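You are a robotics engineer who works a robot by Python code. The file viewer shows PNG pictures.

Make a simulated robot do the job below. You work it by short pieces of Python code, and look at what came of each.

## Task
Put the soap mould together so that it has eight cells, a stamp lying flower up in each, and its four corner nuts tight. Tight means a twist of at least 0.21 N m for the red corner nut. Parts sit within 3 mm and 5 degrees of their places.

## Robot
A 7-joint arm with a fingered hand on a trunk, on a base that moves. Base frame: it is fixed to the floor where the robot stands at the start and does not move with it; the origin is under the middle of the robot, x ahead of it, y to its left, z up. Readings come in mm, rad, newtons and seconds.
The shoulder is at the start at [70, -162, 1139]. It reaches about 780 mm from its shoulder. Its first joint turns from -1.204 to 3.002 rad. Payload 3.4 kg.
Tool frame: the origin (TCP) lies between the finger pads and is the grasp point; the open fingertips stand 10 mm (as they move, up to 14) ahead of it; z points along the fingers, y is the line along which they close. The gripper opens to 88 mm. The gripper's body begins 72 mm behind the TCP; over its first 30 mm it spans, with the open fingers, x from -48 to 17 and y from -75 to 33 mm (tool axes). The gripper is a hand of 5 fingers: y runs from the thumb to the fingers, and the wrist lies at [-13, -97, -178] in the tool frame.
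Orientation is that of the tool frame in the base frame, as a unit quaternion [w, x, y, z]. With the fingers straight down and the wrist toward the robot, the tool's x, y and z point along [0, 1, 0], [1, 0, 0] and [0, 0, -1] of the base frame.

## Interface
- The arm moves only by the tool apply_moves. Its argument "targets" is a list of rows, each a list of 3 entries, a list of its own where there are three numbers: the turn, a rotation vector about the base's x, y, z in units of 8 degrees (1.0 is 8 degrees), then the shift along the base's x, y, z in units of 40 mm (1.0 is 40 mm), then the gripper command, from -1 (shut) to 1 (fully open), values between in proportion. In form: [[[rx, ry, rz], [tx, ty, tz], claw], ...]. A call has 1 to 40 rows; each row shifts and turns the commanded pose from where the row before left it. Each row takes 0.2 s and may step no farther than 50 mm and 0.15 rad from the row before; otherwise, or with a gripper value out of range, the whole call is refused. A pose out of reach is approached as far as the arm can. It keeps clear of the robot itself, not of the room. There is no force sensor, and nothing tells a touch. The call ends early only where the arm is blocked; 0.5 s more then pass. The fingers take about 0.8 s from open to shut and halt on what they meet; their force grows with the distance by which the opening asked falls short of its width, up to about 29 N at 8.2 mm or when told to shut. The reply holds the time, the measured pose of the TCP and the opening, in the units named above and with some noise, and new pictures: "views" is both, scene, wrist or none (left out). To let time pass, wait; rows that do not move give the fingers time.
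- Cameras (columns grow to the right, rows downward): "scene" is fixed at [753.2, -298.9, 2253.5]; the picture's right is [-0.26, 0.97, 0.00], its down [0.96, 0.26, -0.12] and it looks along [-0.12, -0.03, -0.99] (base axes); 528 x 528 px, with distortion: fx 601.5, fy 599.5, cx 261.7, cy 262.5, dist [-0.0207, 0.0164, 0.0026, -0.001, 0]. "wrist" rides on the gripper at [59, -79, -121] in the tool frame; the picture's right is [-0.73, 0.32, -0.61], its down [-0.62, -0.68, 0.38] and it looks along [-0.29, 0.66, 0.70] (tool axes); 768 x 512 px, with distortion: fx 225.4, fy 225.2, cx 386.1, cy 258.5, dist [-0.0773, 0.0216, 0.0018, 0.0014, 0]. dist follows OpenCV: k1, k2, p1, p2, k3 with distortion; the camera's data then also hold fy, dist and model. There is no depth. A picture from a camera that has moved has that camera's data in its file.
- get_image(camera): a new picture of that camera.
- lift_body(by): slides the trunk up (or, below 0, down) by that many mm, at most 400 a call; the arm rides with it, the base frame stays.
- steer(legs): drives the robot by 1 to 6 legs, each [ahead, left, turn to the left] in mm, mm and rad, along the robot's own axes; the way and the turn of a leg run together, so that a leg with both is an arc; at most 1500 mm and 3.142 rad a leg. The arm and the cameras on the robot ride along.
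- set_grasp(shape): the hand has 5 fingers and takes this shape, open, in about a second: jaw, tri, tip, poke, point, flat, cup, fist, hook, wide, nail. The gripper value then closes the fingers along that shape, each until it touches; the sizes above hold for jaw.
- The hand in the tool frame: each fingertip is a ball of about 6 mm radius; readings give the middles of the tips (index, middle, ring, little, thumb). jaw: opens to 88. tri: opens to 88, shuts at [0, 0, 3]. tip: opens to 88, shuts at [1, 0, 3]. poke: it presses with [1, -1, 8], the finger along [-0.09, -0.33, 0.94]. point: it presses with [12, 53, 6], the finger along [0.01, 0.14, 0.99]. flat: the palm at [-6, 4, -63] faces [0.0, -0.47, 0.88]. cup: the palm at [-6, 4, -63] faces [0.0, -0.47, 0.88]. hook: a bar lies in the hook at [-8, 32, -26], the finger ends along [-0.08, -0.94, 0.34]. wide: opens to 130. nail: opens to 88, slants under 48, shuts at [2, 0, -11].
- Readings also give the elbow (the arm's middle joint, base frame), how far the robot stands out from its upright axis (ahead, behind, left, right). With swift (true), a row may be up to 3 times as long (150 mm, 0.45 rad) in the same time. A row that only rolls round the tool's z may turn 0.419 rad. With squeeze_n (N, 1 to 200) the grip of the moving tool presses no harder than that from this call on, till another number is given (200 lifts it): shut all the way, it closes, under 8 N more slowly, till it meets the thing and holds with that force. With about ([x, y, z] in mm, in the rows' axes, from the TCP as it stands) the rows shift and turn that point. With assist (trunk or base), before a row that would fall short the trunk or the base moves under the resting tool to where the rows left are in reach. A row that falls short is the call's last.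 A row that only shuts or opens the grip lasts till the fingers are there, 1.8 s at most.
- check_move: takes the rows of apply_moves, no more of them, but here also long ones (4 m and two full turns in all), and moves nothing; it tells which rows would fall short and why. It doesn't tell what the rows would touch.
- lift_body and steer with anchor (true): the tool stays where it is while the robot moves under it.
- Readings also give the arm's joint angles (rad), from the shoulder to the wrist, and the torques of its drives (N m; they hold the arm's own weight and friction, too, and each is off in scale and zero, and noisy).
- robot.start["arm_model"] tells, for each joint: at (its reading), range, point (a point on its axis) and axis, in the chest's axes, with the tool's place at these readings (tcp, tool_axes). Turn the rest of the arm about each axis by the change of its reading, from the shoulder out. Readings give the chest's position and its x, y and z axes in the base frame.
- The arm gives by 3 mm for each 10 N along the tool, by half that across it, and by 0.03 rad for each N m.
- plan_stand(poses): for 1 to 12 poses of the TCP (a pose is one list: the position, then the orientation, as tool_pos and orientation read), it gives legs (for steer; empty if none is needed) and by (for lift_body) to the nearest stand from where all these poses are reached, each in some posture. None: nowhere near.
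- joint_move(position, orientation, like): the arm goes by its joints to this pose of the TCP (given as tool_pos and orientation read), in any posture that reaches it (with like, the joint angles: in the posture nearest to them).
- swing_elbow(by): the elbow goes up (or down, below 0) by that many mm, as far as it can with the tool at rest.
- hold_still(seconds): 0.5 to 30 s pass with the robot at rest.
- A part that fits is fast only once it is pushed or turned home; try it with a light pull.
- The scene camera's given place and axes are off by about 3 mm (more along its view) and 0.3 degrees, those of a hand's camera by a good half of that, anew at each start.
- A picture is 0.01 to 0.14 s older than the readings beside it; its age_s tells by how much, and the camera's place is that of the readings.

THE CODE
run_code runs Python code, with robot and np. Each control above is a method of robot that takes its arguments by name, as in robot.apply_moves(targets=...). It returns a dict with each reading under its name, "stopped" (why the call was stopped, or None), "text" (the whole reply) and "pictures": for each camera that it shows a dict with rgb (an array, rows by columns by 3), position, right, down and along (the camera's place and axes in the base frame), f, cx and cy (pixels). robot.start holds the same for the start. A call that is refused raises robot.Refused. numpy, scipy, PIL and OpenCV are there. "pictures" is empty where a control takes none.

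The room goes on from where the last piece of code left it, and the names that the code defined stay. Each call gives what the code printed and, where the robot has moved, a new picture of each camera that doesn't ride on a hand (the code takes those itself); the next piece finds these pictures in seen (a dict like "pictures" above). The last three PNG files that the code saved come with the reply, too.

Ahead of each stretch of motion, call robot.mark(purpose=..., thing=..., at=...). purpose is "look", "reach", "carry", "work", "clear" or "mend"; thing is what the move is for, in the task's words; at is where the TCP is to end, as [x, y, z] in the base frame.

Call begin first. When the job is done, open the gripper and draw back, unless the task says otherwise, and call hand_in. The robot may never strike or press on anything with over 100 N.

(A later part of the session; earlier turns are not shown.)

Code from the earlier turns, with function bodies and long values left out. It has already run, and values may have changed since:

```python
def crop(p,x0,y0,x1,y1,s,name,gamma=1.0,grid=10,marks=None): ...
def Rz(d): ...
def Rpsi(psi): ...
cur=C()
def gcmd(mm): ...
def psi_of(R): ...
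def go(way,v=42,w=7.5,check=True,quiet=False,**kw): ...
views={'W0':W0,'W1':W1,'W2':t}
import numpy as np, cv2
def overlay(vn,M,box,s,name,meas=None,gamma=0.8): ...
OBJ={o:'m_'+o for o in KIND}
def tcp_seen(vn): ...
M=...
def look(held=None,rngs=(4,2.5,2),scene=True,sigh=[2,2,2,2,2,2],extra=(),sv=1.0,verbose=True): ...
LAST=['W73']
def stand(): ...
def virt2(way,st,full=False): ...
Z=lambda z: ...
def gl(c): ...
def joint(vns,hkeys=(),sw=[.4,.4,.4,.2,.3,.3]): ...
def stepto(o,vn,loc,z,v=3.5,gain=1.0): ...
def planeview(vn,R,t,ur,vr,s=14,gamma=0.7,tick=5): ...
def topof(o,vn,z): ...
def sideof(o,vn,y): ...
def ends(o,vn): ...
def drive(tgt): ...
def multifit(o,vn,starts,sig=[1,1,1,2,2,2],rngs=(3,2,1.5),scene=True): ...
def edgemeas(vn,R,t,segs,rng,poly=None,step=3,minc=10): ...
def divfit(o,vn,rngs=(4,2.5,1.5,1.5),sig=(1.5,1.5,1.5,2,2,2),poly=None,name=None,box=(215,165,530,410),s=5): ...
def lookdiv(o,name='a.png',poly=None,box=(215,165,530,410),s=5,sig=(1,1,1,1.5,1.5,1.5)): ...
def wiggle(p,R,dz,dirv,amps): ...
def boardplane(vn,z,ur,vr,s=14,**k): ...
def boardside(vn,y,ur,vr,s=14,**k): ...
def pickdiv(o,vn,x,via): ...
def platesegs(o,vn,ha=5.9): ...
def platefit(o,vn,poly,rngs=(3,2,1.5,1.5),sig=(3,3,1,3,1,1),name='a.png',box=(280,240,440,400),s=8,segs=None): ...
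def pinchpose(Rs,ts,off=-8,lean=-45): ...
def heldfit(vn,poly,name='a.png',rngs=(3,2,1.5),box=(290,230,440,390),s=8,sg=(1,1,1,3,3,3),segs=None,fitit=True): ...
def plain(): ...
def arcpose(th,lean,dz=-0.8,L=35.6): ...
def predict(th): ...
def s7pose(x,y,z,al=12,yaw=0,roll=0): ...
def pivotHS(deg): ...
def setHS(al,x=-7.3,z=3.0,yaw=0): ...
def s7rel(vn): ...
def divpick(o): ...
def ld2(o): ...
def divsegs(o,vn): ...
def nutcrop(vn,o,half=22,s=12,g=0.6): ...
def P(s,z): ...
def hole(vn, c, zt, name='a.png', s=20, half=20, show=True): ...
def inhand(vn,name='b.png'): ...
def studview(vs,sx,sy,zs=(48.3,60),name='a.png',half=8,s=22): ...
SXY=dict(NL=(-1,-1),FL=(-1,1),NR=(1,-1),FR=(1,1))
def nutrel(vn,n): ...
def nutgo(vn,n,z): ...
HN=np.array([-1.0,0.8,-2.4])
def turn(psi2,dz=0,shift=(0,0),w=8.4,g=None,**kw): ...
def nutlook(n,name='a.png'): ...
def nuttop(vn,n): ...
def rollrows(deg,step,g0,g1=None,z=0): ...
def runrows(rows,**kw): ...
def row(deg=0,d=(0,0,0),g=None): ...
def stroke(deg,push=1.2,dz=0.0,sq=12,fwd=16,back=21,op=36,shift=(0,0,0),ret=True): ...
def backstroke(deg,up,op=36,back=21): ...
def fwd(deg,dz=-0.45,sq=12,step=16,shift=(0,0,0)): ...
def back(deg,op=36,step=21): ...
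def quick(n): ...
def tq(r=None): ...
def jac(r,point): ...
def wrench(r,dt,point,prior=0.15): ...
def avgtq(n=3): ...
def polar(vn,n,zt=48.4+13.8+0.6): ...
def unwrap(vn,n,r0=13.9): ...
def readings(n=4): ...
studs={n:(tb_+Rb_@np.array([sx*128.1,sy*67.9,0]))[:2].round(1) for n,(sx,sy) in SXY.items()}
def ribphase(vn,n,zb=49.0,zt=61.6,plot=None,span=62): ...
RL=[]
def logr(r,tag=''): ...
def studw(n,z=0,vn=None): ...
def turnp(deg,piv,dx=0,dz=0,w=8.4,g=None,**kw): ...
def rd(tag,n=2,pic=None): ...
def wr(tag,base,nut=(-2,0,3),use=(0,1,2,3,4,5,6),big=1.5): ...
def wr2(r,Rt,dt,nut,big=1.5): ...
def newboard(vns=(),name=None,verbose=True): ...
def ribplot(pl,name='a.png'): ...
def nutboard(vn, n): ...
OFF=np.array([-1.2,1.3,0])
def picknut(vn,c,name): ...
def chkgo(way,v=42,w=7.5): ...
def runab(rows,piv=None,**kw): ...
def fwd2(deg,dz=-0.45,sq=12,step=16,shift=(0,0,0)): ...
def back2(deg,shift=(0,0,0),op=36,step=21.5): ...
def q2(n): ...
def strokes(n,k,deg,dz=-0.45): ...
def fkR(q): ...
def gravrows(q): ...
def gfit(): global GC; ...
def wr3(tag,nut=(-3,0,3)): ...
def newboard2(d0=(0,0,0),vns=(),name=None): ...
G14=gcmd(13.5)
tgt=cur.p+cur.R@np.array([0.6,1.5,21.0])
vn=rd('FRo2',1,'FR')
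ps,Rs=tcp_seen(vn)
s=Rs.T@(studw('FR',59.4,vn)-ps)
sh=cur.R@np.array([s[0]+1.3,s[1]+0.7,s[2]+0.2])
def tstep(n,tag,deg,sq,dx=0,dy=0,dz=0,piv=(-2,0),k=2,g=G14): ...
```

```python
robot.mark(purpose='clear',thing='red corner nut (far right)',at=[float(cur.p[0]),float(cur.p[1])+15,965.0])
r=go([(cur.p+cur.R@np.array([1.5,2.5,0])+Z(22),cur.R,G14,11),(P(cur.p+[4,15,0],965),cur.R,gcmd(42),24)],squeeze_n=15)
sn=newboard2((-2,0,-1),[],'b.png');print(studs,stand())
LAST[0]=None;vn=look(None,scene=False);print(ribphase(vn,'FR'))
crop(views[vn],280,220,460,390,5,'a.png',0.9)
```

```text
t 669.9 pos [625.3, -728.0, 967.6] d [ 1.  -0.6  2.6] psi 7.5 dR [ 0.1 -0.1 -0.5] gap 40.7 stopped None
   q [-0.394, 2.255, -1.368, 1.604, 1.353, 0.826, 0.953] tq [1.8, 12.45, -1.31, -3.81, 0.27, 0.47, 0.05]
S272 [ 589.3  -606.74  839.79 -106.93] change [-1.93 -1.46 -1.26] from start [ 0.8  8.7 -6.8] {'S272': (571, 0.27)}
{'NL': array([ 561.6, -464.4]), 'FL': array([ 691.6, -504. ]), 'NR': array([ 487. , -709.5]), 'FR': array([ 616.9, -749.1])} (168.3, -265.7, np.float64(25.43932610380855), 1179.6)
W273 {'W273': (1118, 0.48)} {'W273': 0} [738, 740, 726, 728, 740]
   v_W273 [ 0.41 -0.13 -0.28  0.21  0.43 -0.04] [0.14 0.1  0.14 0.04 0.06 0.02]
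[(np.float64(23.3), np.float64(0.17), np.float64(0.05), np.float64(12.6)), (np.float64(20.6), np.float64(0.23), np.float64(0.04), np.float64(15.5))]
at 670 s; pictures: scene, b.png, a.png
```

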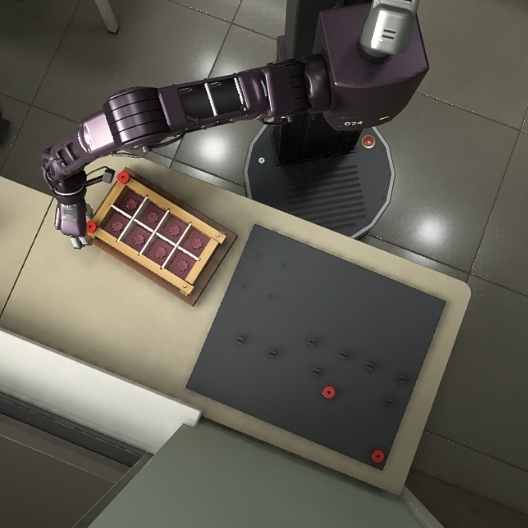

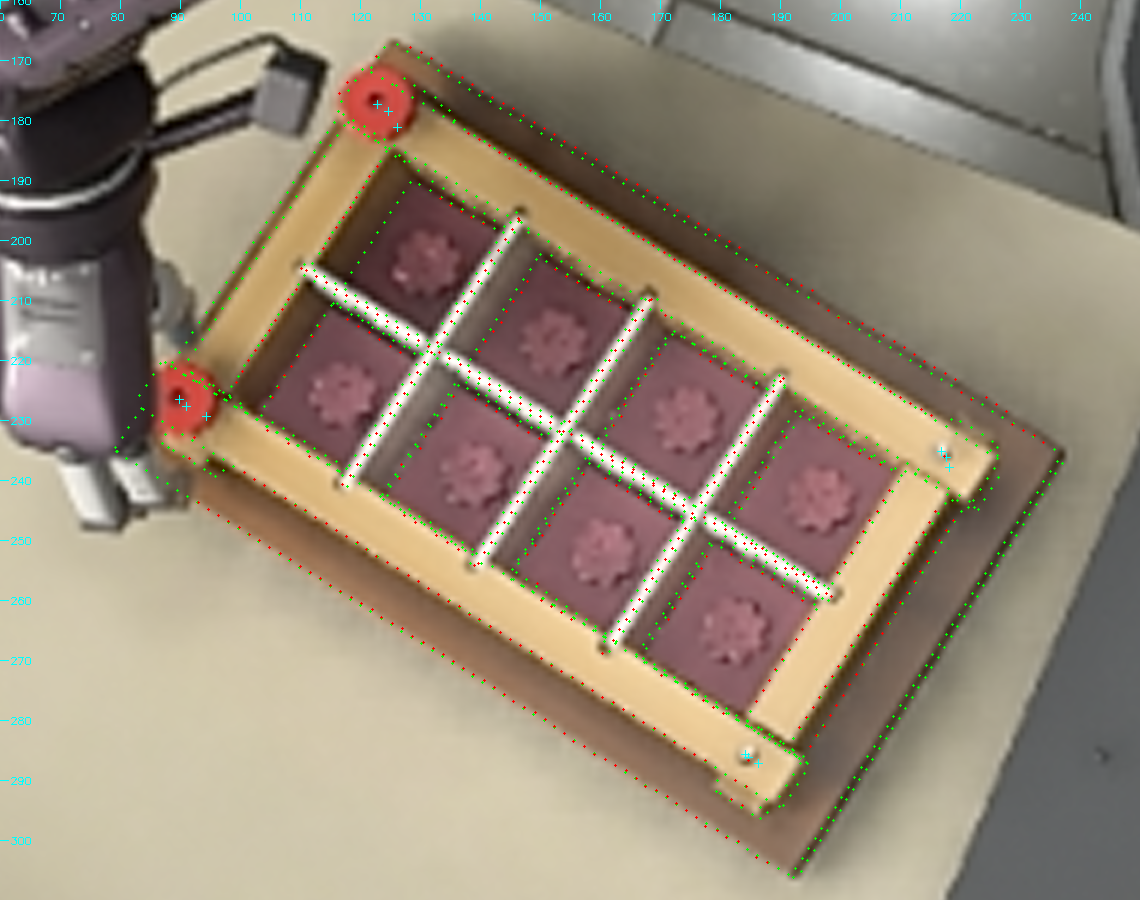

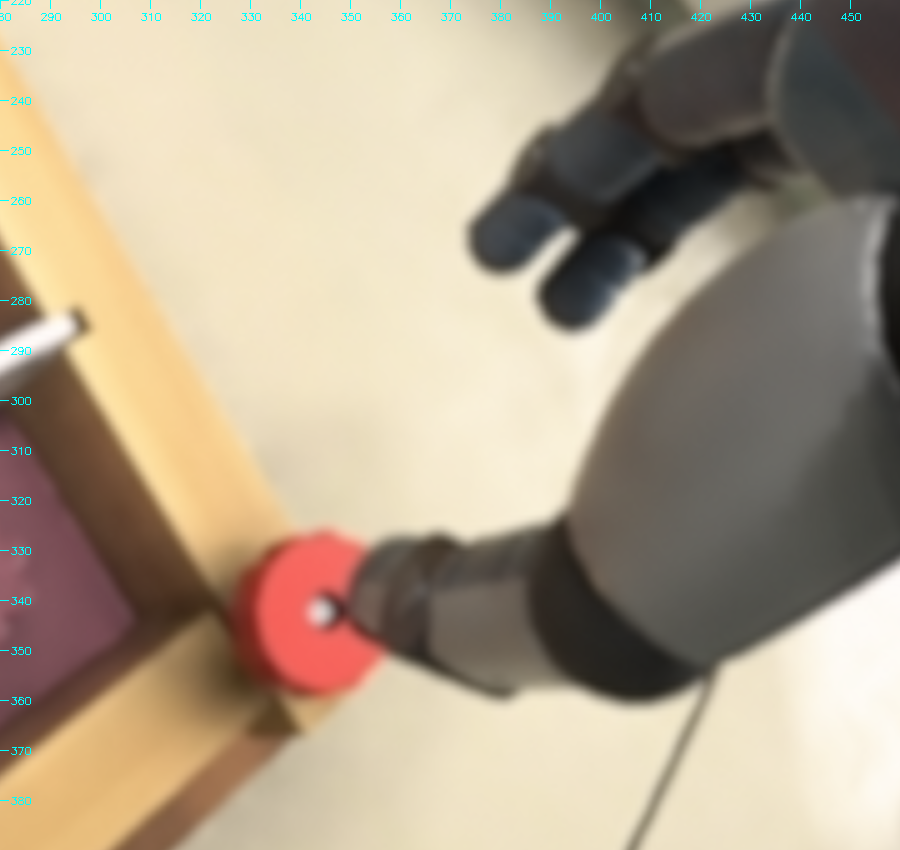

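```python
def hovernut(n,psi,off=(-1.5,1.3,-1.5),pre=()):
    A=studw(n,58.0);Rn=Rpsi(psi);tgt=A+np.array(off)-Rn@np.array([-1.5,-0.5,0])
    way=list(pre)+[(tgt+Z(21),psi,gcmd(42),30)]
    ck=chkgo(way+[(tgt,psi,gcmd(34),10),(tgt,psi-36)]);print(ck)
    if 'every row' not in ck: return None
    robot.mark(purpose='reach',thing='red corner nut (%s)'%NAMES[n],at=[float(x) for x in tgt])
    r=go(way,squeeze_n=15);LAST[0]=None
    vn=look(None,scene=False)
    ps,Rs=tcp_seen(vn);s=Rs.T@(studw(n,59.4,vn)-ps);print(s.round(2),ribphase(vn,n))
    crop(views[vn],280,220,460,390,5,'a.png',0.9);return vn,s
NAMES={'NR':'near right','FR':'far right','NL':'near left','FL':'far left'}
o=hovernut('NR',45,pre=[(np.array([530,-714,945.]),33)])
```

```text
every row is in reach
t 671.6 pos [485.4, -708.3, 918.4] d [ 0.6 -1.5  1.1] psi 44.8 dR [ 0.4 -0.3 -0.2] gap 41.7 stopped None
   q [-0.251, 2.086, -1.702, 1.646, 1.052, 1.178, 0.305] tq [-0.97, 14.02, -1.93, -2.5, 0.1, 0.47, 0.06]
W274 {'W274': (274, 0.56)} {'W274': 0} [168, 168, 167, 167, 166]
   v_W274 [ 0.47 -0.36  0.56  0.1  -0.19  0.17] [0.27 0.31 0.4  0.1  0.1  0.07]
[-0.49  0.07 20.35] [(np.float64(16.4), np.float64(0.1), np.float64(0.06), np.float64(12.4)), (np.float64(18.4), np.float64(0.13), np.float64(0.05), np.float64(14.0))]
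at 672 s; pictures: scene, a.png
```

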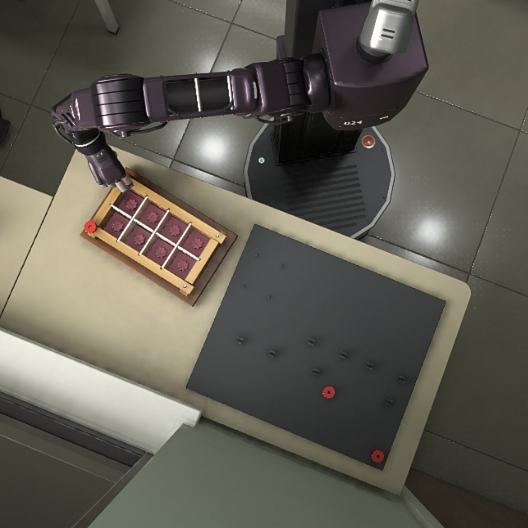

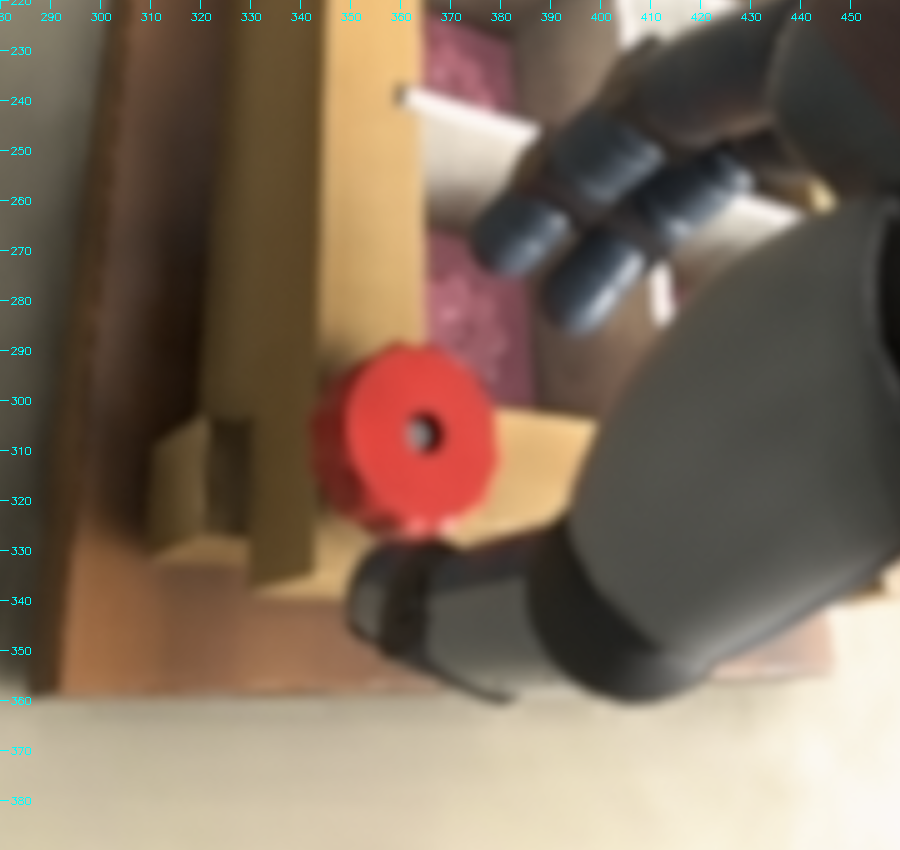

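```python
vn,s=o
def downnut(n,s,psi,tag,drift=(0.1,-0.8,0)):
    tgt=cur.p+cur.R@(s-np.array([-1.5,-0.5,-1.1])+drift)
    robot.mark(purpose='work',thing='red corner nut (%s): tighten'%NAMES[n],at=[float(x) for x in tgt])
    r=go([(tgt,psi,gcmd(34),10)],squeeze_n=15,quiet=True)
    vn=rd(tag,1,n);wr3(tag);return vn
def gripnut(n,vn,zt=-1.2):
    ps,Rs=tcp_seen(vn);s=Rs.T@(studw(n,59.4,vn)-ps);sh=cur.R@(s-[-1.5,-0.5,zt]);print('shift',sh.round(2))
    return runrows(([row(0,sh,gcmd(34))] if np.linalg.norm(sh)>0.9 else [])+[row(0,(0,0,0),G14)],squeeze_n=18)
vn=downnut('NR',s,45,'NRo')
r=gripnut('NR',vn)
w=tstep('NR','NRb12',-12,18,k=1)
w=tstep('NR','NRb22',-10,21,k=2)
crop(views[LAST[0]],300,240,440,370,6,'a.png',0.8)
```

```text
NRo dpsi -0.18 tq [-0.39, 14.19, -2.0, -2.43, 0.21, 0.52, -0.02] tips [[7.5, 22.8], [-7.4, 22.9], [-0.2, -24.7]]
      W275 stud in tool [-1.61  0.38 -0.91] hole [-2.86  2.3  -1.89] v [-0.26 -0.38 -0.79 -0.03 -0.06  0.26] dpsi -0.02
NRo Fx,Fy,T [[-0.31, -0.17, -0.04]] mean T -0.036
shift [ 0.7   0.55 -0.29]
t 674.4 pos [486.6, -708.7, 898.5] d [ 2.  -3.1  2.9] psi 44.8 dR [ 0.3 -0.1 -0.2] gap 19.3 stopped None
   q [-0.243, 2.03, -1.684, 1.621, 1.063, 1.141, 0.291] tq [-0.42, 13.89, -1.76, -2.79, 0.32, 0.42, 0.01]
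NRb12 dpsi 0.03 tq [0.09, 14.74, -1.73, -3.25, 0.88, 0.45, 0.09] tips [[7.0, 12.6], [-8.6, 15.6], [-3.3, -17.3]]
      W276 stud in tool [-3.23  0.04 -1.75] hole [-4.48  2.39 -1.88] v [-0.31 -0.28 -0.08 -0.02 -0.21  0.31] dpsi 0.46
   gap [18.5]
NRb12 Fx,Fy,T [[-2.95, 0.7, 0.2]] mean T 0.199
NRb22 dpsi 0.10 tq [-0.28, 15.35, -1.64, -4.03, 1.08, 0.68, 0.16] tips [[8.2, 13.7], [-8.6, 15.6], [-5.0, -17.5]]
NRb22 dpsi 0.10 tq [-0.56, 15.77, -2.32, -5.44, 1.54, 0.05, -0.14] tips [[8.2, 13.7], [-7.1, 16.0], [5.1, -16.3]]
      W277 stud in tool [-3.74 -0.54 -1.52] hole [-5.61  1.42 -1.88] v [ 0.06 -0.57  0.77  0.14 -0.32 -0.12] dpsi -0.17
   gap [17.4, 17.6]
NRb22 Fx,Fy,T [[-3.26, 2.35, 0.28], [-8.2, 0.35, 0.12]] mean T 0.202
at 677 s; pictures: scene, a.png
```

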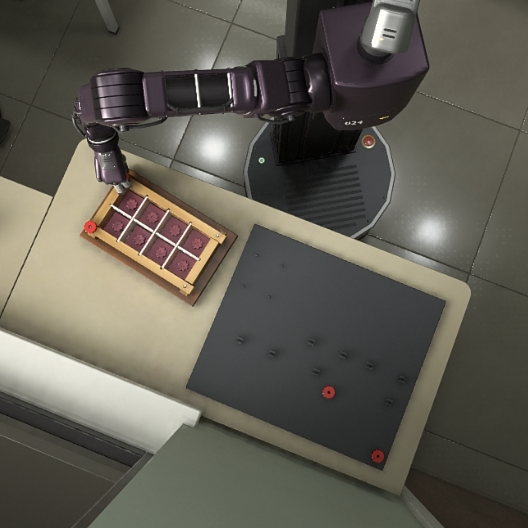

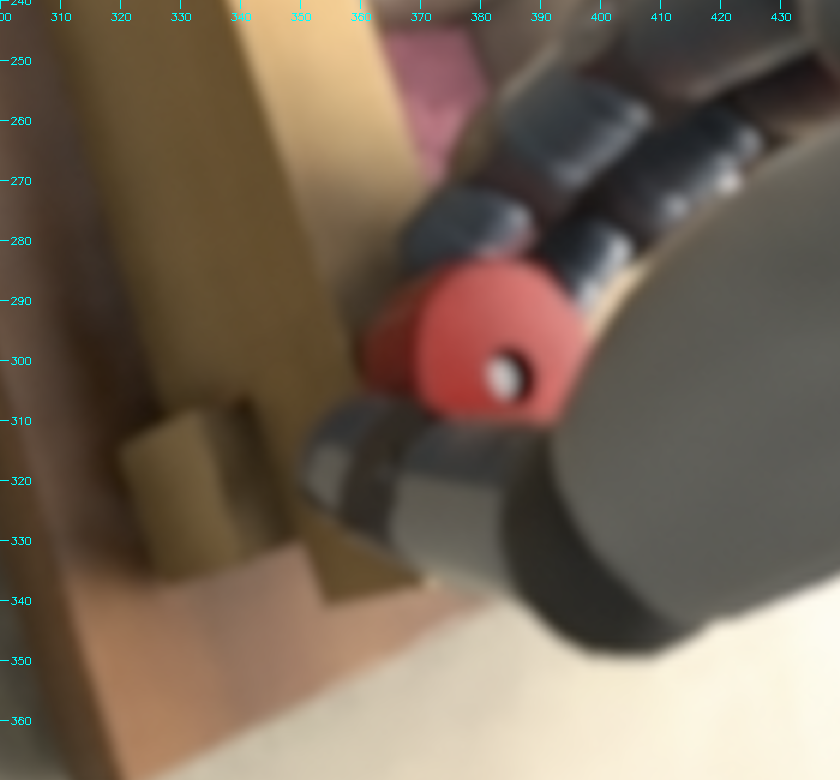

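```python
robot.mark(purpose='clear',thing='red corner nut (near right)',at=[float(cur.p[0]),float(cur.p[1]),float(cur.p[2]+22)])
r=runrows([row(0,(0,0,0),gcmd(42))],squeeze_n=21);rd('NRo2',1);wr3('NRo2')
r=go([(cur.p+Z(22),cur.R,gcmd(42),22)],squeeze_n=21)
sn=newboard2((0,0,0),[],None);LAST[0]=None
vn=look(None,scene=False);print(ribphase(vn,'NR'));crop(views[vn],280,220,460,390,5,'a.png',0.9)
```

```text
t 678.2 pos [487.0, -708.2, 897.6] d [ 1.8 -3.   2. ] psi 22.4 dR [-0.  -0.3 -0.6] gap 42.0 stopped None
   q [-0.182, 2.079, -1.742, 1.801, 1.353, 1.016, 0.332] tq [-0.86, 13.22, -1.95, -2.29, 0.2, 0.55, 0.02]
NRo2 dpsi -0.57 tq [-0.86, 13.22, -1.95, -2.29, 0.2, 0.55, 0.02] tips [[7.9, 27.0], [-7.4, 26.7], [1.1, -27.9]]
NRo2 Fx,Fy,T [[0.04, -0.04, -0.0]] mean T -0.000
t 678.9 pos [488.6, -707.3, 918.0] d [ 3.4 -2.1  0.4] psi 22.4 dR [-0.  -0.3 -0.6] gap 42.0 stopped None
   q [-0.225, 2.131, -1.738, 1.826, 1.344, 1.058, 0.358] tq [-0.99, 13.6, -2.29, -2.19, 0.12, 0.65, 0.06]
S278 [ 589.46 -606.97  839.79 -106.77] change [ 0.16 -0.23  0.16] from start [ 1.   8.5 -6.6] {'S278': (576, 0.25)}
W279 {'W279': (408, 0.67)} {'W279': 0} [236, 236, 237, 236, 236]
   v_W279 [ 0.41  0.77  0.08  0.03 -0.13  0.25] [0.16 0.2  0.24 0.08 0.08 0.06]
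[(np.float64(16.7), np.float64(0.16), np.float64(0.06), np.float64(12.4)), (np.float64(17.2), np.float64(0.29), np.float64(0.09), np.float64(13.8))]
at 679 s; pictures: scene, a.png
```

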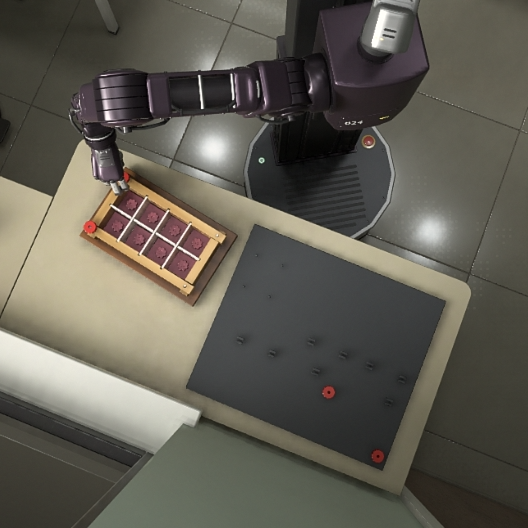

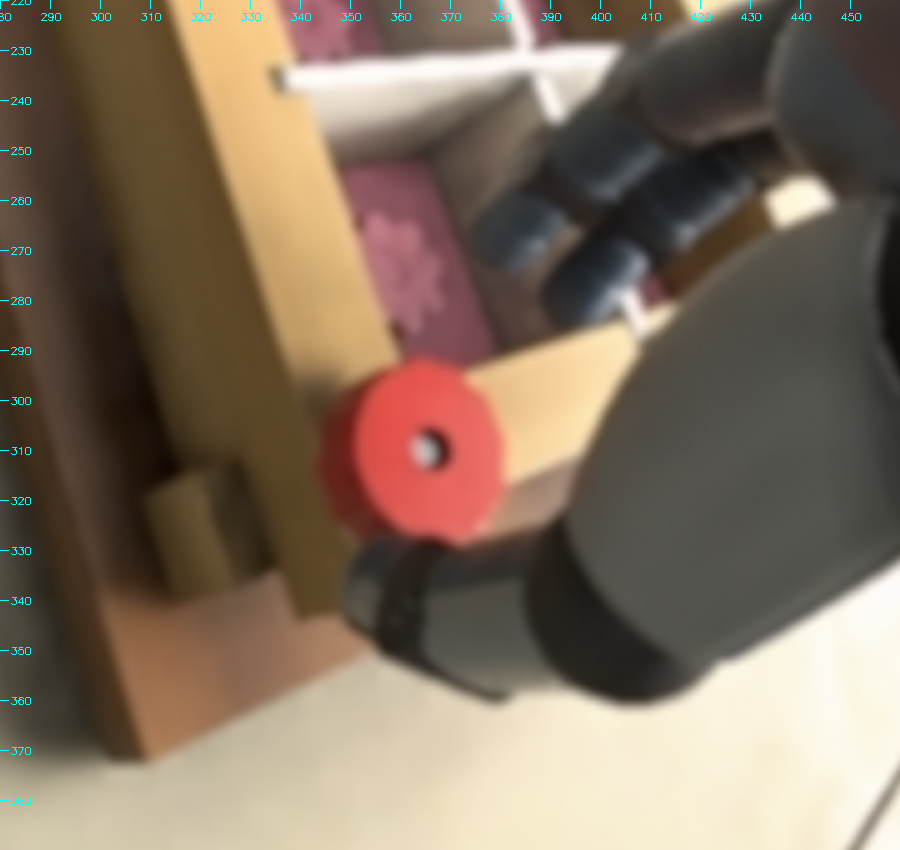

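```python
N3=M[OBJ['N3']][:2];N4=M[OBJ['N4']][:2];FL=studs['FL'];NL=studs['NL'];print(FL,NL,stand())
for cz in (1180,1160):
    st=(182,-130,45,cz)
    for a,a0,a1 in ((50,80,-110),(50,90,-110),(50,100,-110),(50,80,-125),(70,80,-100)):
        way=[(np.array([631,-440,950.]),43),(P(N3,890),a),(P(N3,839),a),(P(N3,930),a),(P(FL,945),a0),(P(FL,899),a0),(P(FL,899),a1),(P(FL,899),a0)]
        print(cz,a,a0,a1,virt2(way,st)[:170])
```

```text
[ 691.4 -503.9] [ 561.4 -464.7] (169.6, -266.5, np.float64(25.43932610380855), 1182.6)
1180 50 80 -110 every row is in reach
1180 50 90 -110 would fall short: row 5, 6, 10 (row 5: joint 6 at its end (1 is at the shoulder); short by 21.0 mm and 0.035 rad; no clear posture reaches the last pose from here; it doe
1180 50 100 -110 would fall short: row 5, 6, 7, 10 (row 5: joint 6 at its end (1 is at the shoulder); short by 51.0 mm and 0.122 rad; no clear posture reaches the last pose from here; it 
1180 50 80 -125 every row is in reach
1180 70 80 -100 every row is in reach
1160 50 80 -110 every row is in reach
1160 50 90 -110 would fall short: row 5, 6, 10 (row 5: joint 6 at its end (1 is at the shoulder); short by 28.0 mm and 0.052 rad; no clear posture reaches the last pose from here; it doe
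1160 50 100 -110 would fall short: row 5, 6, 7, 10 (row 5: joint 6 at its end (1 is at the shoulder); short by 54.0 mm and 0.122 rad; no clear posture reaches the last pose from here; it 
1160 50 80 -125 every row is in reach
1160 70 80 -100 every row is in reach
at 679 s; pictures: scene
```

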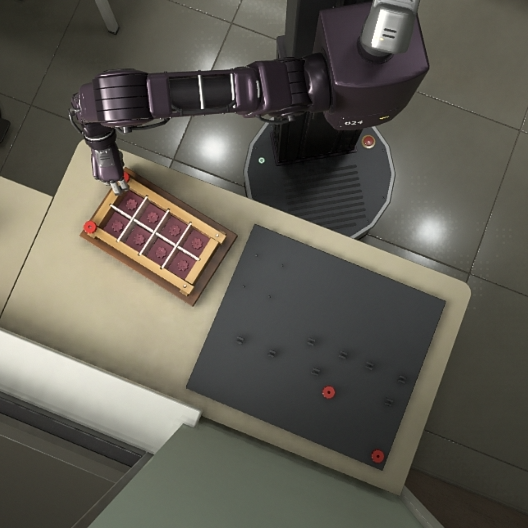

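```python
for cz in (1182,1160):
    st=(182,-130,45,cz)
    for a in (10,30,50,70):
        way=[(np.array([631,-440,950.]),43),(P(N4,890),a),(P(N4,839),a),(P(N4,930),a),(P(NL,945),80),(P(NL,899),80)]
        print(cz,a,virt2(way,st)[:150])
    for a0,a1 in ((80,-110),(100,-100),(120,-100),(100,-60),(120,-40),(60,-120)):
        way=[(np.array([631,-440,950.]),43),(P(N4,890),30),(P(NL,945),a0),(P(NL,899),a0),(P(NL,899),a1),(P(NL,899),a0),(P(NL,899),a1)]
        print(cz,a0,a1,virt2(way,st)[:150])
```

```text
1182 10 every row is in reach
1182 30 would fall short: row 2, 3, 4 (row 2: joint 1 at its end (1 is at the shoulder); short by 77.0 mm and 0.035 rad; another posture of the arm reaches th
1182 50 would fall short: row 2, 3, 4, 5 (row 2: joint 1 at its end (1 is at the shoulder); short by 89.0 mm and 0.035 rad; another posture of the arm reaches
1182 70 would fall short: row 2, 3, 4 (row 2: the arm is stretched; short by 41.0 mm and 0.035 rad; another posture of the arm reaches the last pose; with ass
1182 80 -110 would fall short: row 2, 3, 5 (row 2: joint 1 at its end (1 is at the shoulder); short by 77.0 mm and 0.035 rad; another posture of the arm reaches th
1182 100 -100 would fall short: row 2, 3, 5, 6 (row 2: joint 1 at its end (1 is at the shoulder); short by 77.0 mm and 0.035 rad; another posture of the arm reaches
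1182 120 -100 would fall short: row 2, 3, 5, 6 (row 2: joint 1 at its end (1 is at the shoulder); short by 77.0 mm and 0.035 rad; another posture of the arm reaches
1182 100 -60 would fall short: row 2, 3, 5, 6 (row 2: joint 1 at its end (1 is at the shoulder); short by 77.0 mm and 0.035 rad; another posture of the arm reaches
1182 120 -40 would fall short: row 2, 3, 6 (row 2: joint 1 at its end (1 is at the shoulder); short by 77.0 mm and 0.035 rad; another posture of the arm reaches th
1182 60 -120 would fall short: row 2, 3, 5 (row 2: joint 1 at its end (1 is at the shoulder); short by 77.0 mm and 0.035 rad; another posture of the arm reaches th
1160 10 every row is in reach
1160 30 would fall short: row 2, 3, 4 (row 2: joint 1, 2 at its end (1 is at the shoulder); short by 52.0 mm and 0.017 rad; another posture of the arm reaches
1160 50 would fall short: row 2, 3, 4 (row 2: joint 1 at its end (1 is at the shoulder); short by 68.0 mm and 0.017 rad; another posture of the arm reaches th
1160 70 would fall short: row 2, 3, 4, 5 (row 2: joint 1 at its end (1 is at the shoulder); short by 93.0 mm and 0.07 rad; another posture of the arm reaches 
1160 80 -110 would fall short: row 2, 3 (row 2: joint 1, 2 at its end (1 is at the shoulder); short by 52.0 mm and 0.017 rad; another posture of the arm reaches th
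1160 100 -100 would fall short: row 2, 3 (row 2: joint 1, 2 at its end (1 is at the shoulder); short by 52.0 mm and 0.017 rad; another posture of the arm reaches th
1160 120 -100 would fall short: row 2, 3 (row 2: joint 1, 2 at its end (1 is at the shoulder); short by 52.0 mm and 0.017 rad; another posture of the arm reaches th
1160 100 -60 would fall short: row 2, 3 (row 2: joint 1, 2 at its end (1 is at the shoulder); short by 52.0 mm and 0.017 rad; another posture of the arm reaches th
1160 120 -40 would fall short: row 2, 3 (row 2: joint 1, 2 at its end (1 is at the shoulder); short by 52.0 mm and 0.017 rad; another posture of the arm reaches th
1160 60 -120 would fall short: row 2 (row 2: joint 1, 2 at its end (1 is at the shoulder); short by 52.0 mm and 0.017 rad; another posture of the arm reaches the l
at 679 s; pictures: scene
```

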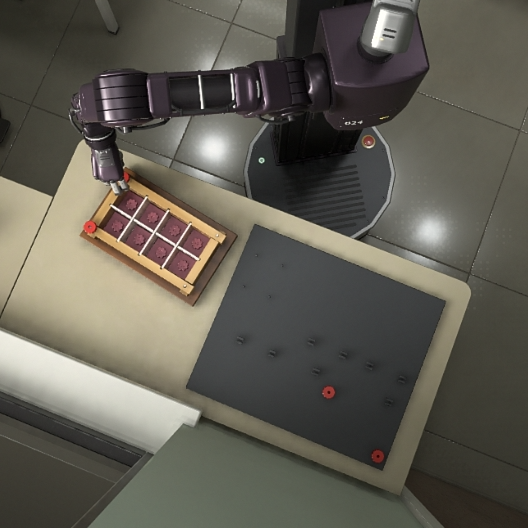

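```python
robot.mark(purpose='reach',thing='red corner nut (third)',at=[float(N3[0]),float(N3[1]),839.6])
r=go([(P(cur.p+[8,8,0],960),cur.R,gcmd(42))],squeeze_n=21)
r=drive((182,-130,45))
print(cur.p.round(1),psi_of(cur.R),r['elbow'])
for a in (30,40,50,60,70):
    hv=P(N3,866)+OFF-Rpsi(a)@(HN*[1,1,0])
    print(a,chkgo([(np.array([690,-350,945.]),(a+43)/2),(hv+[-12,-18,24],a),(hv,a,None,16),(hv-Z(28),a,None,14),(hv,a),(np.array([800,-220,930.]),a),(P(FL,945)+[10,25,0],75),(P(FL,932),75),(P(FL,899),75)]))
```

```text
t 679.9 pos [496.1, -699.0, 962.1] d [ 2.9 -1.8  2.1] psi 22.4 dR [-0.  -0.3 -0.6] gap 42.0 stopped None
   q [-0.246, 2.265, -1.731, 1.887, 1.293, 1.082, 0.436] tq [0.04, 12.06, -2.28, -2.9, 0.2, 0.62, 0.04]
t 682.0 pos [637.4, -431.5, 962.2] d [ 3.3 -0.7  2.1] psi 42.1 dR [ 0.1 -0.3 -0.6] gap 41.9 stopped None
   q [-0.244, 2.264, -1.731, 1.885, 1.293, 1.082, 0.438] tq [-0.42, 12.02, -2.12, -2.85, 0.18, 0.59, 0.06]
[182.5, -126.2, 0.779] [185.0, -130.8, 1181.5]
[ 634.1 -430.8  960.1] 42.66902235310604 [550.6, -347.4, 1352.4]
30 every row is in reach
40 every row is in reach
50 every row is in reach
60 every row is in reach
70 every row is in reach
at 682 s; pictures: scene
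```

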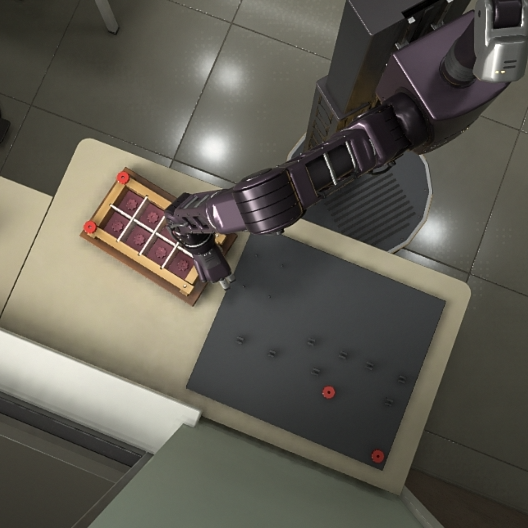

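```python
a=65;HN[:]=[-1.6,-0.25,-1.9]
hv=P(N3,866)+np.array([-2.2,1.0,0])-Rpsi(a)@(HN*[1,1,0])
r=go([(np.array([690,-350,945.]),52),(hv+[-12,-18,24],a),(hv,a,None,16)],squeeze_n=15)
LAST[0]=None
try: vn=look(None,scene=False)
except Exception as e: print(e);vn=plain()
c=hole(vn,N3,842.6);ps,Rs=tcp_seen(vn);print(c.round(2),(Rs.T@(c-ps)).round(2),(cur.p-ps).round(2))
crop(views[vn],280,220,460,390,5,'b.png',0.9)
```

```text
t 685.6 pos [837.0, -123.3, 867.1] d [2.6 1.2 1.1] psi 64.3 dR [-0.  -0.1 -0.7] gap 41.9 stopped None
   q [-1.044, 2.285, -0.248, 1.381, 1.031, 0.525, 0.995] tq [9.26, 5.68, 0.56, -3.64, 0.25, 0.44, 0.06]
W280 {'W280': (18, 0.34)} {'W280': 0} [13]
   v_W280 [-0.58  0.29 -0.51 -0.02  0.04  0.05] [0.54 0.31 0.78 0.15 0.15 0.14]
[ 838.06 -126.28  842.6 ] [-2.29 -2.76 24.05] [-2.63 -1.7  -0.64]
at 686 s; pictures: scene, a.png, b.png
```

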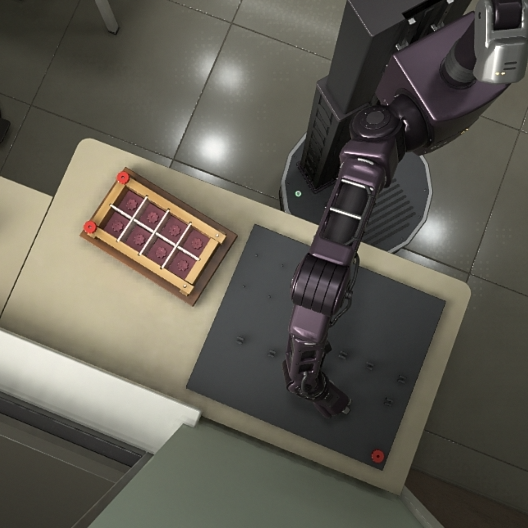

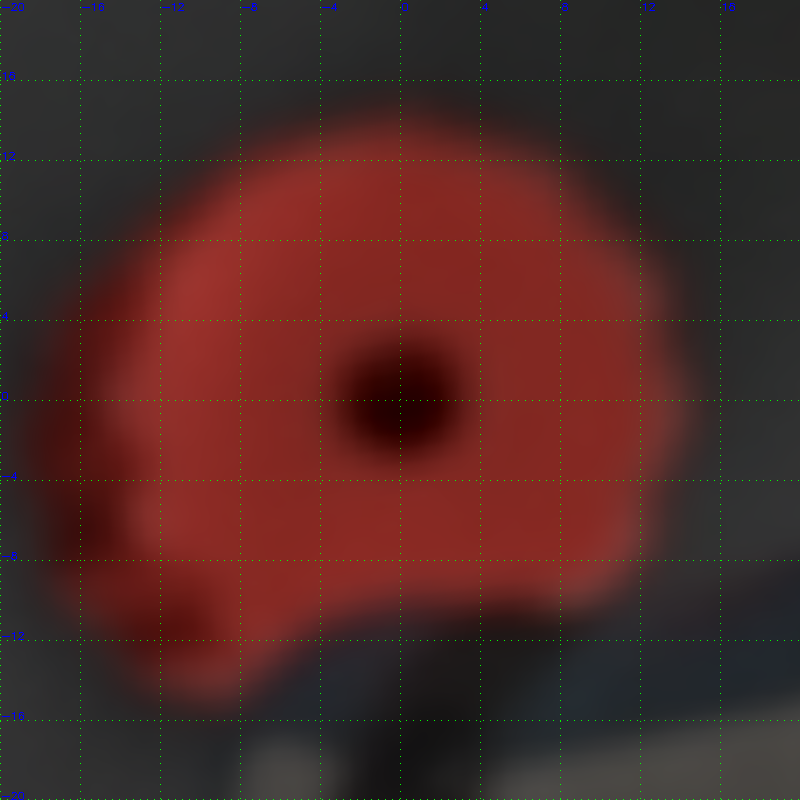

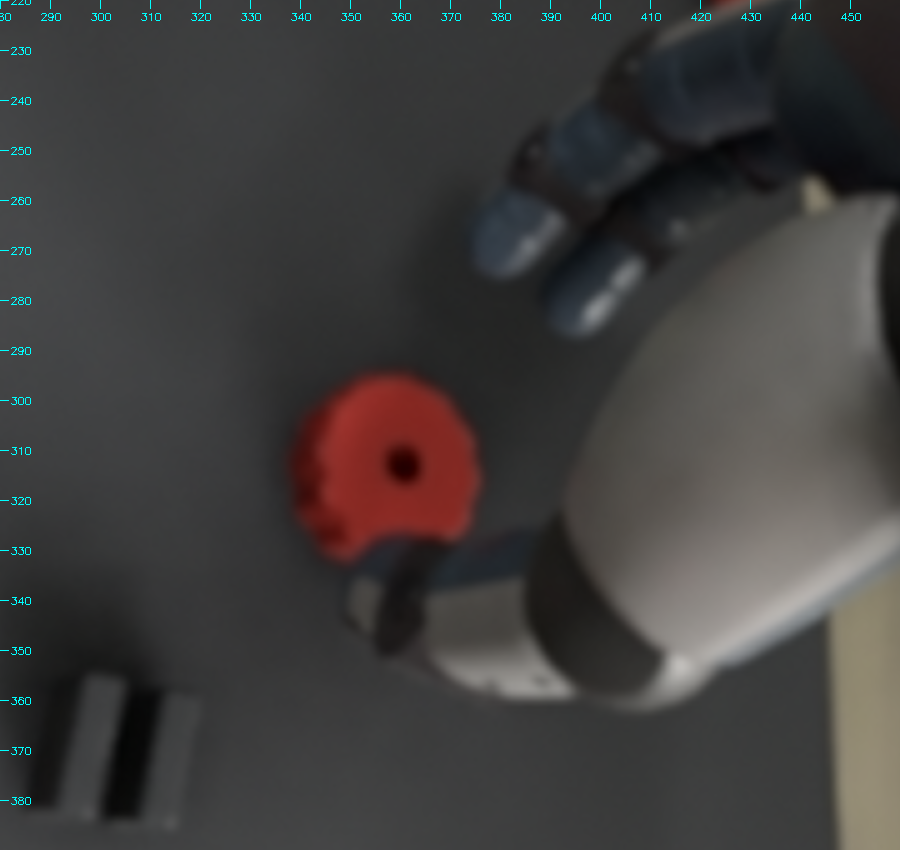

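```python
def pickcarry(vn,c,name,n,a0,mid,label):
    ps,Rs=tcp_seen(vn);t=cur.p+(np.array([c[0],c[1],840.0])-Rs@np.array([-1.3,-0.2,0])-ps);R=cur.R.copy()
    down=[(t+Z(10),R,gcmd(38),18),(t,R,gcmd(36),10)]
    hv=P(studs[n],932)+np.array([-2.2,0.0,0])-Rpsi(a0)@(HN*[1,1,0]);d=P(c,0)-P(hv,0);d=d/np.linalg.norm(d)
    way=[(t+Z(24),R,-1,12)]+mid+[(hv+d*25+Z(14),a0),(hv,a0,-1,15)]
    ck=chkgo(down+way);print(ck)
    if 'every row' not in ck: return None
    if go(down,squeeze_n=15) is None: return None
    r=runrows([row(0,(0,0,0),-1)],squeeze_n=12);print(r['fingertips'])
    if not 18<r['finger_gap']<28: print('no grip');return None
    OBJ.pop(name)
    robot.mark(purpose='carry',thing='red corner nut (%s)'%label,at=[float(hv[0]),float(hv[1]),903.0])
    if go(way,squeeze_n=12) is None: return None
    LAST[0]=None
    vn=look(None,scene=False);print(inhand(vn,None).round(2));e=nutrel(vn,n)
    crop(views[vn],280,220,460,390,5,'b.png',0.9);sx,sy=SXY[n];studview([vn],sx,sy,zs=(48.4,60),name='a.png',half=8,s=22);return vn
vn=pickcarry(vn,c,'N3','FL',75,[(np.array([822,-168,920.]),66),(np.array([790,-250,945.]),68)],'third')
```

```text
every row is in reach
t 686.5 pos [837.7, -127.2, 840.5] d [3.4 0.  1.2] psi 64.3 dR [-0.  -0.1 -0.7] gap 34.1 stopped None
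   q [-1.152, 2.248, -0.164, 1.326, 1.044, 0.518, 0.956] tq [9.42, 4.66, 0.6, -3.06, 0.29, 0.31, -0.02]
t 687.7 pos [837.7, -127.3, 840.5] d [ 3.4 -0.1  1.2] psi 64.3 dR [-0.  -0.1 -0.7] gap 23.2 stopped None
   q [-1.15, 2.248, -0.164, 1.328, 1.044, 0.518, 0.956] tq [8.81, 5.03, 0.71, -3.28, 0.3, 0.39, 0.03]
[[6.3, 17.1, 2.5], [-7.1, 15.9, 3.3], [-21.9, -6.2, -48.2], [-29.9, -7.1, -53.1], [-0.7, -17.5, 2.4]]
t 691.8 pos [688.9, -502.3, 934.2] d [1.2 0.9 2.2] psi 74.4 dR [-0.1 -0.6 -0.6] gap 20.7 stopped None
   q [0.141, 1.918, -1.824, 1.049, 0.632, 1.342, 0.644] tq [-1.99, 16.27, -0.54, -3.68, 0.29, 0.42, -0.02]
W281 {'W281': (486, 0.64)} {'W281': 0} [234, 234, 284, 214, 227]
   v_W281 [-0.22 -0.44  1.15  0.19  0.12 -0.34] [0.21 0.15 0.18 0.08 0.1  0.06]
[-0.65  1.   -1.9 ]
   nut bottom rel [ 0.63 -0.9  83.82] tilt [-0.24  0.41]
at 692 s; pictures: scene, b.png, a.png
```

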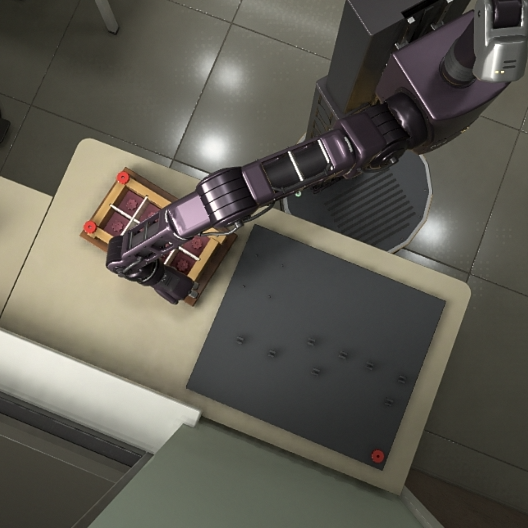

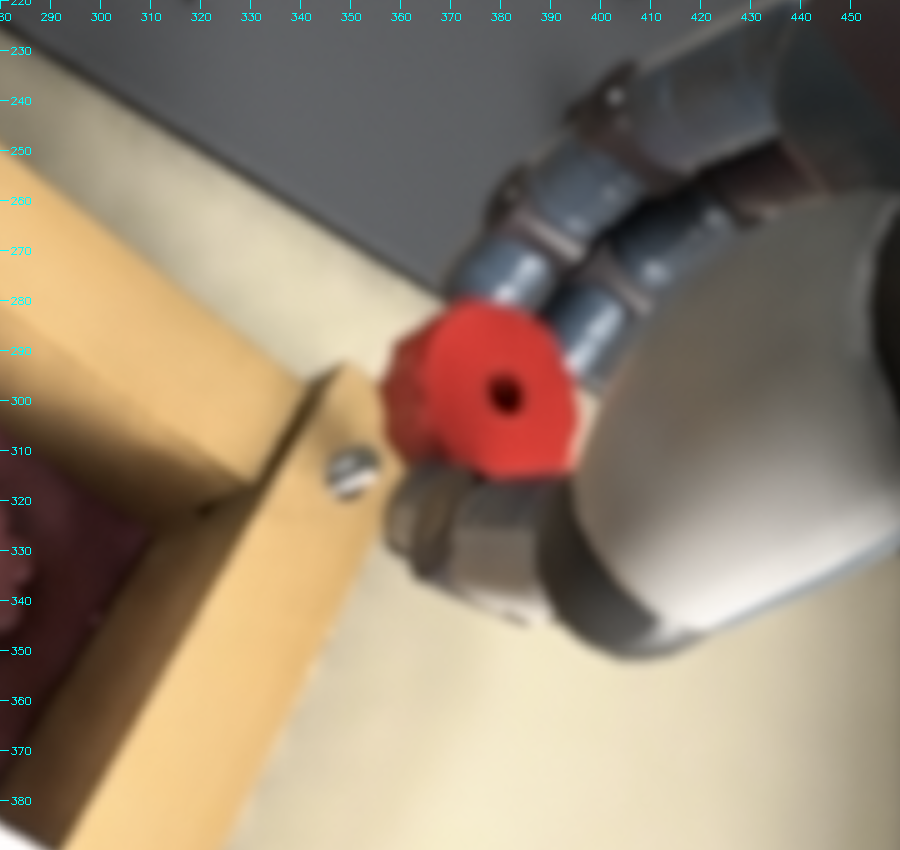

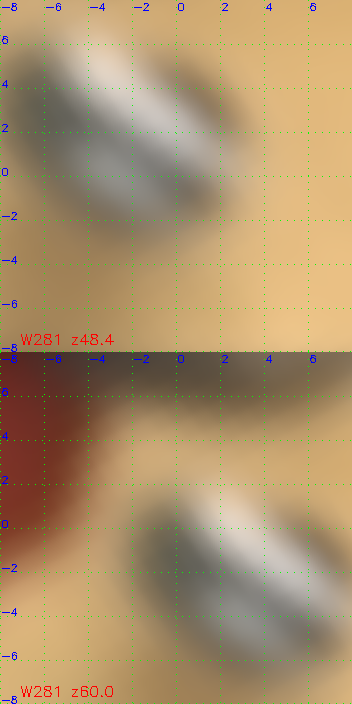

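```python
HN[:]=[-0.45,0.7,-1.9]
overlay(vn,M,(200,120,500,420),4,'a.png',1)
t=nutgo(vn,'FL',62.8)
r=go([(t+Z(6),75,-1,16),(t,75,-1,6)],squeeze_n=12)
vn=look(None,scene=False);print(inhand(vn,None).round(2));e=nutrel(vn,'FL');crop(views[vn],280,220,460,390,5,'b.png',0.9)
```

```text
nut bottom rel [-0.3  -2.06 83.82] tilt [-0.24  0.41]
t 692.6 pos [690.0, -503.9, 912.4] d [0.4 0.2 1.4] psi 74.4 dR [ 0.  -0.6 -0.6] gap 20.7 stopped None
   q [0.155, 1.855, -1.852, 0.998, 0.653, 1.337, 0.634] tq [-1.12, 15.75, -0.8, -3.86, 0.38, 0.41, -0.02]
W282 {'W282': (559, 0.63)} {'W282': 0} [314, 283, 296, 319, 289, 318]
   v_W282 [ 0.19 -0.08 -2.09 -0.3   0.19 -0.32] [0.11 0.09 0.15 0.05 0.07 0.03]
[-0.65  1.   -1.9 ]
   nut bottom rel [-0.32  0.83 58.67] tilt [0.23 0.39]
at 693 s; pictures: scene, a.png, b.png
```

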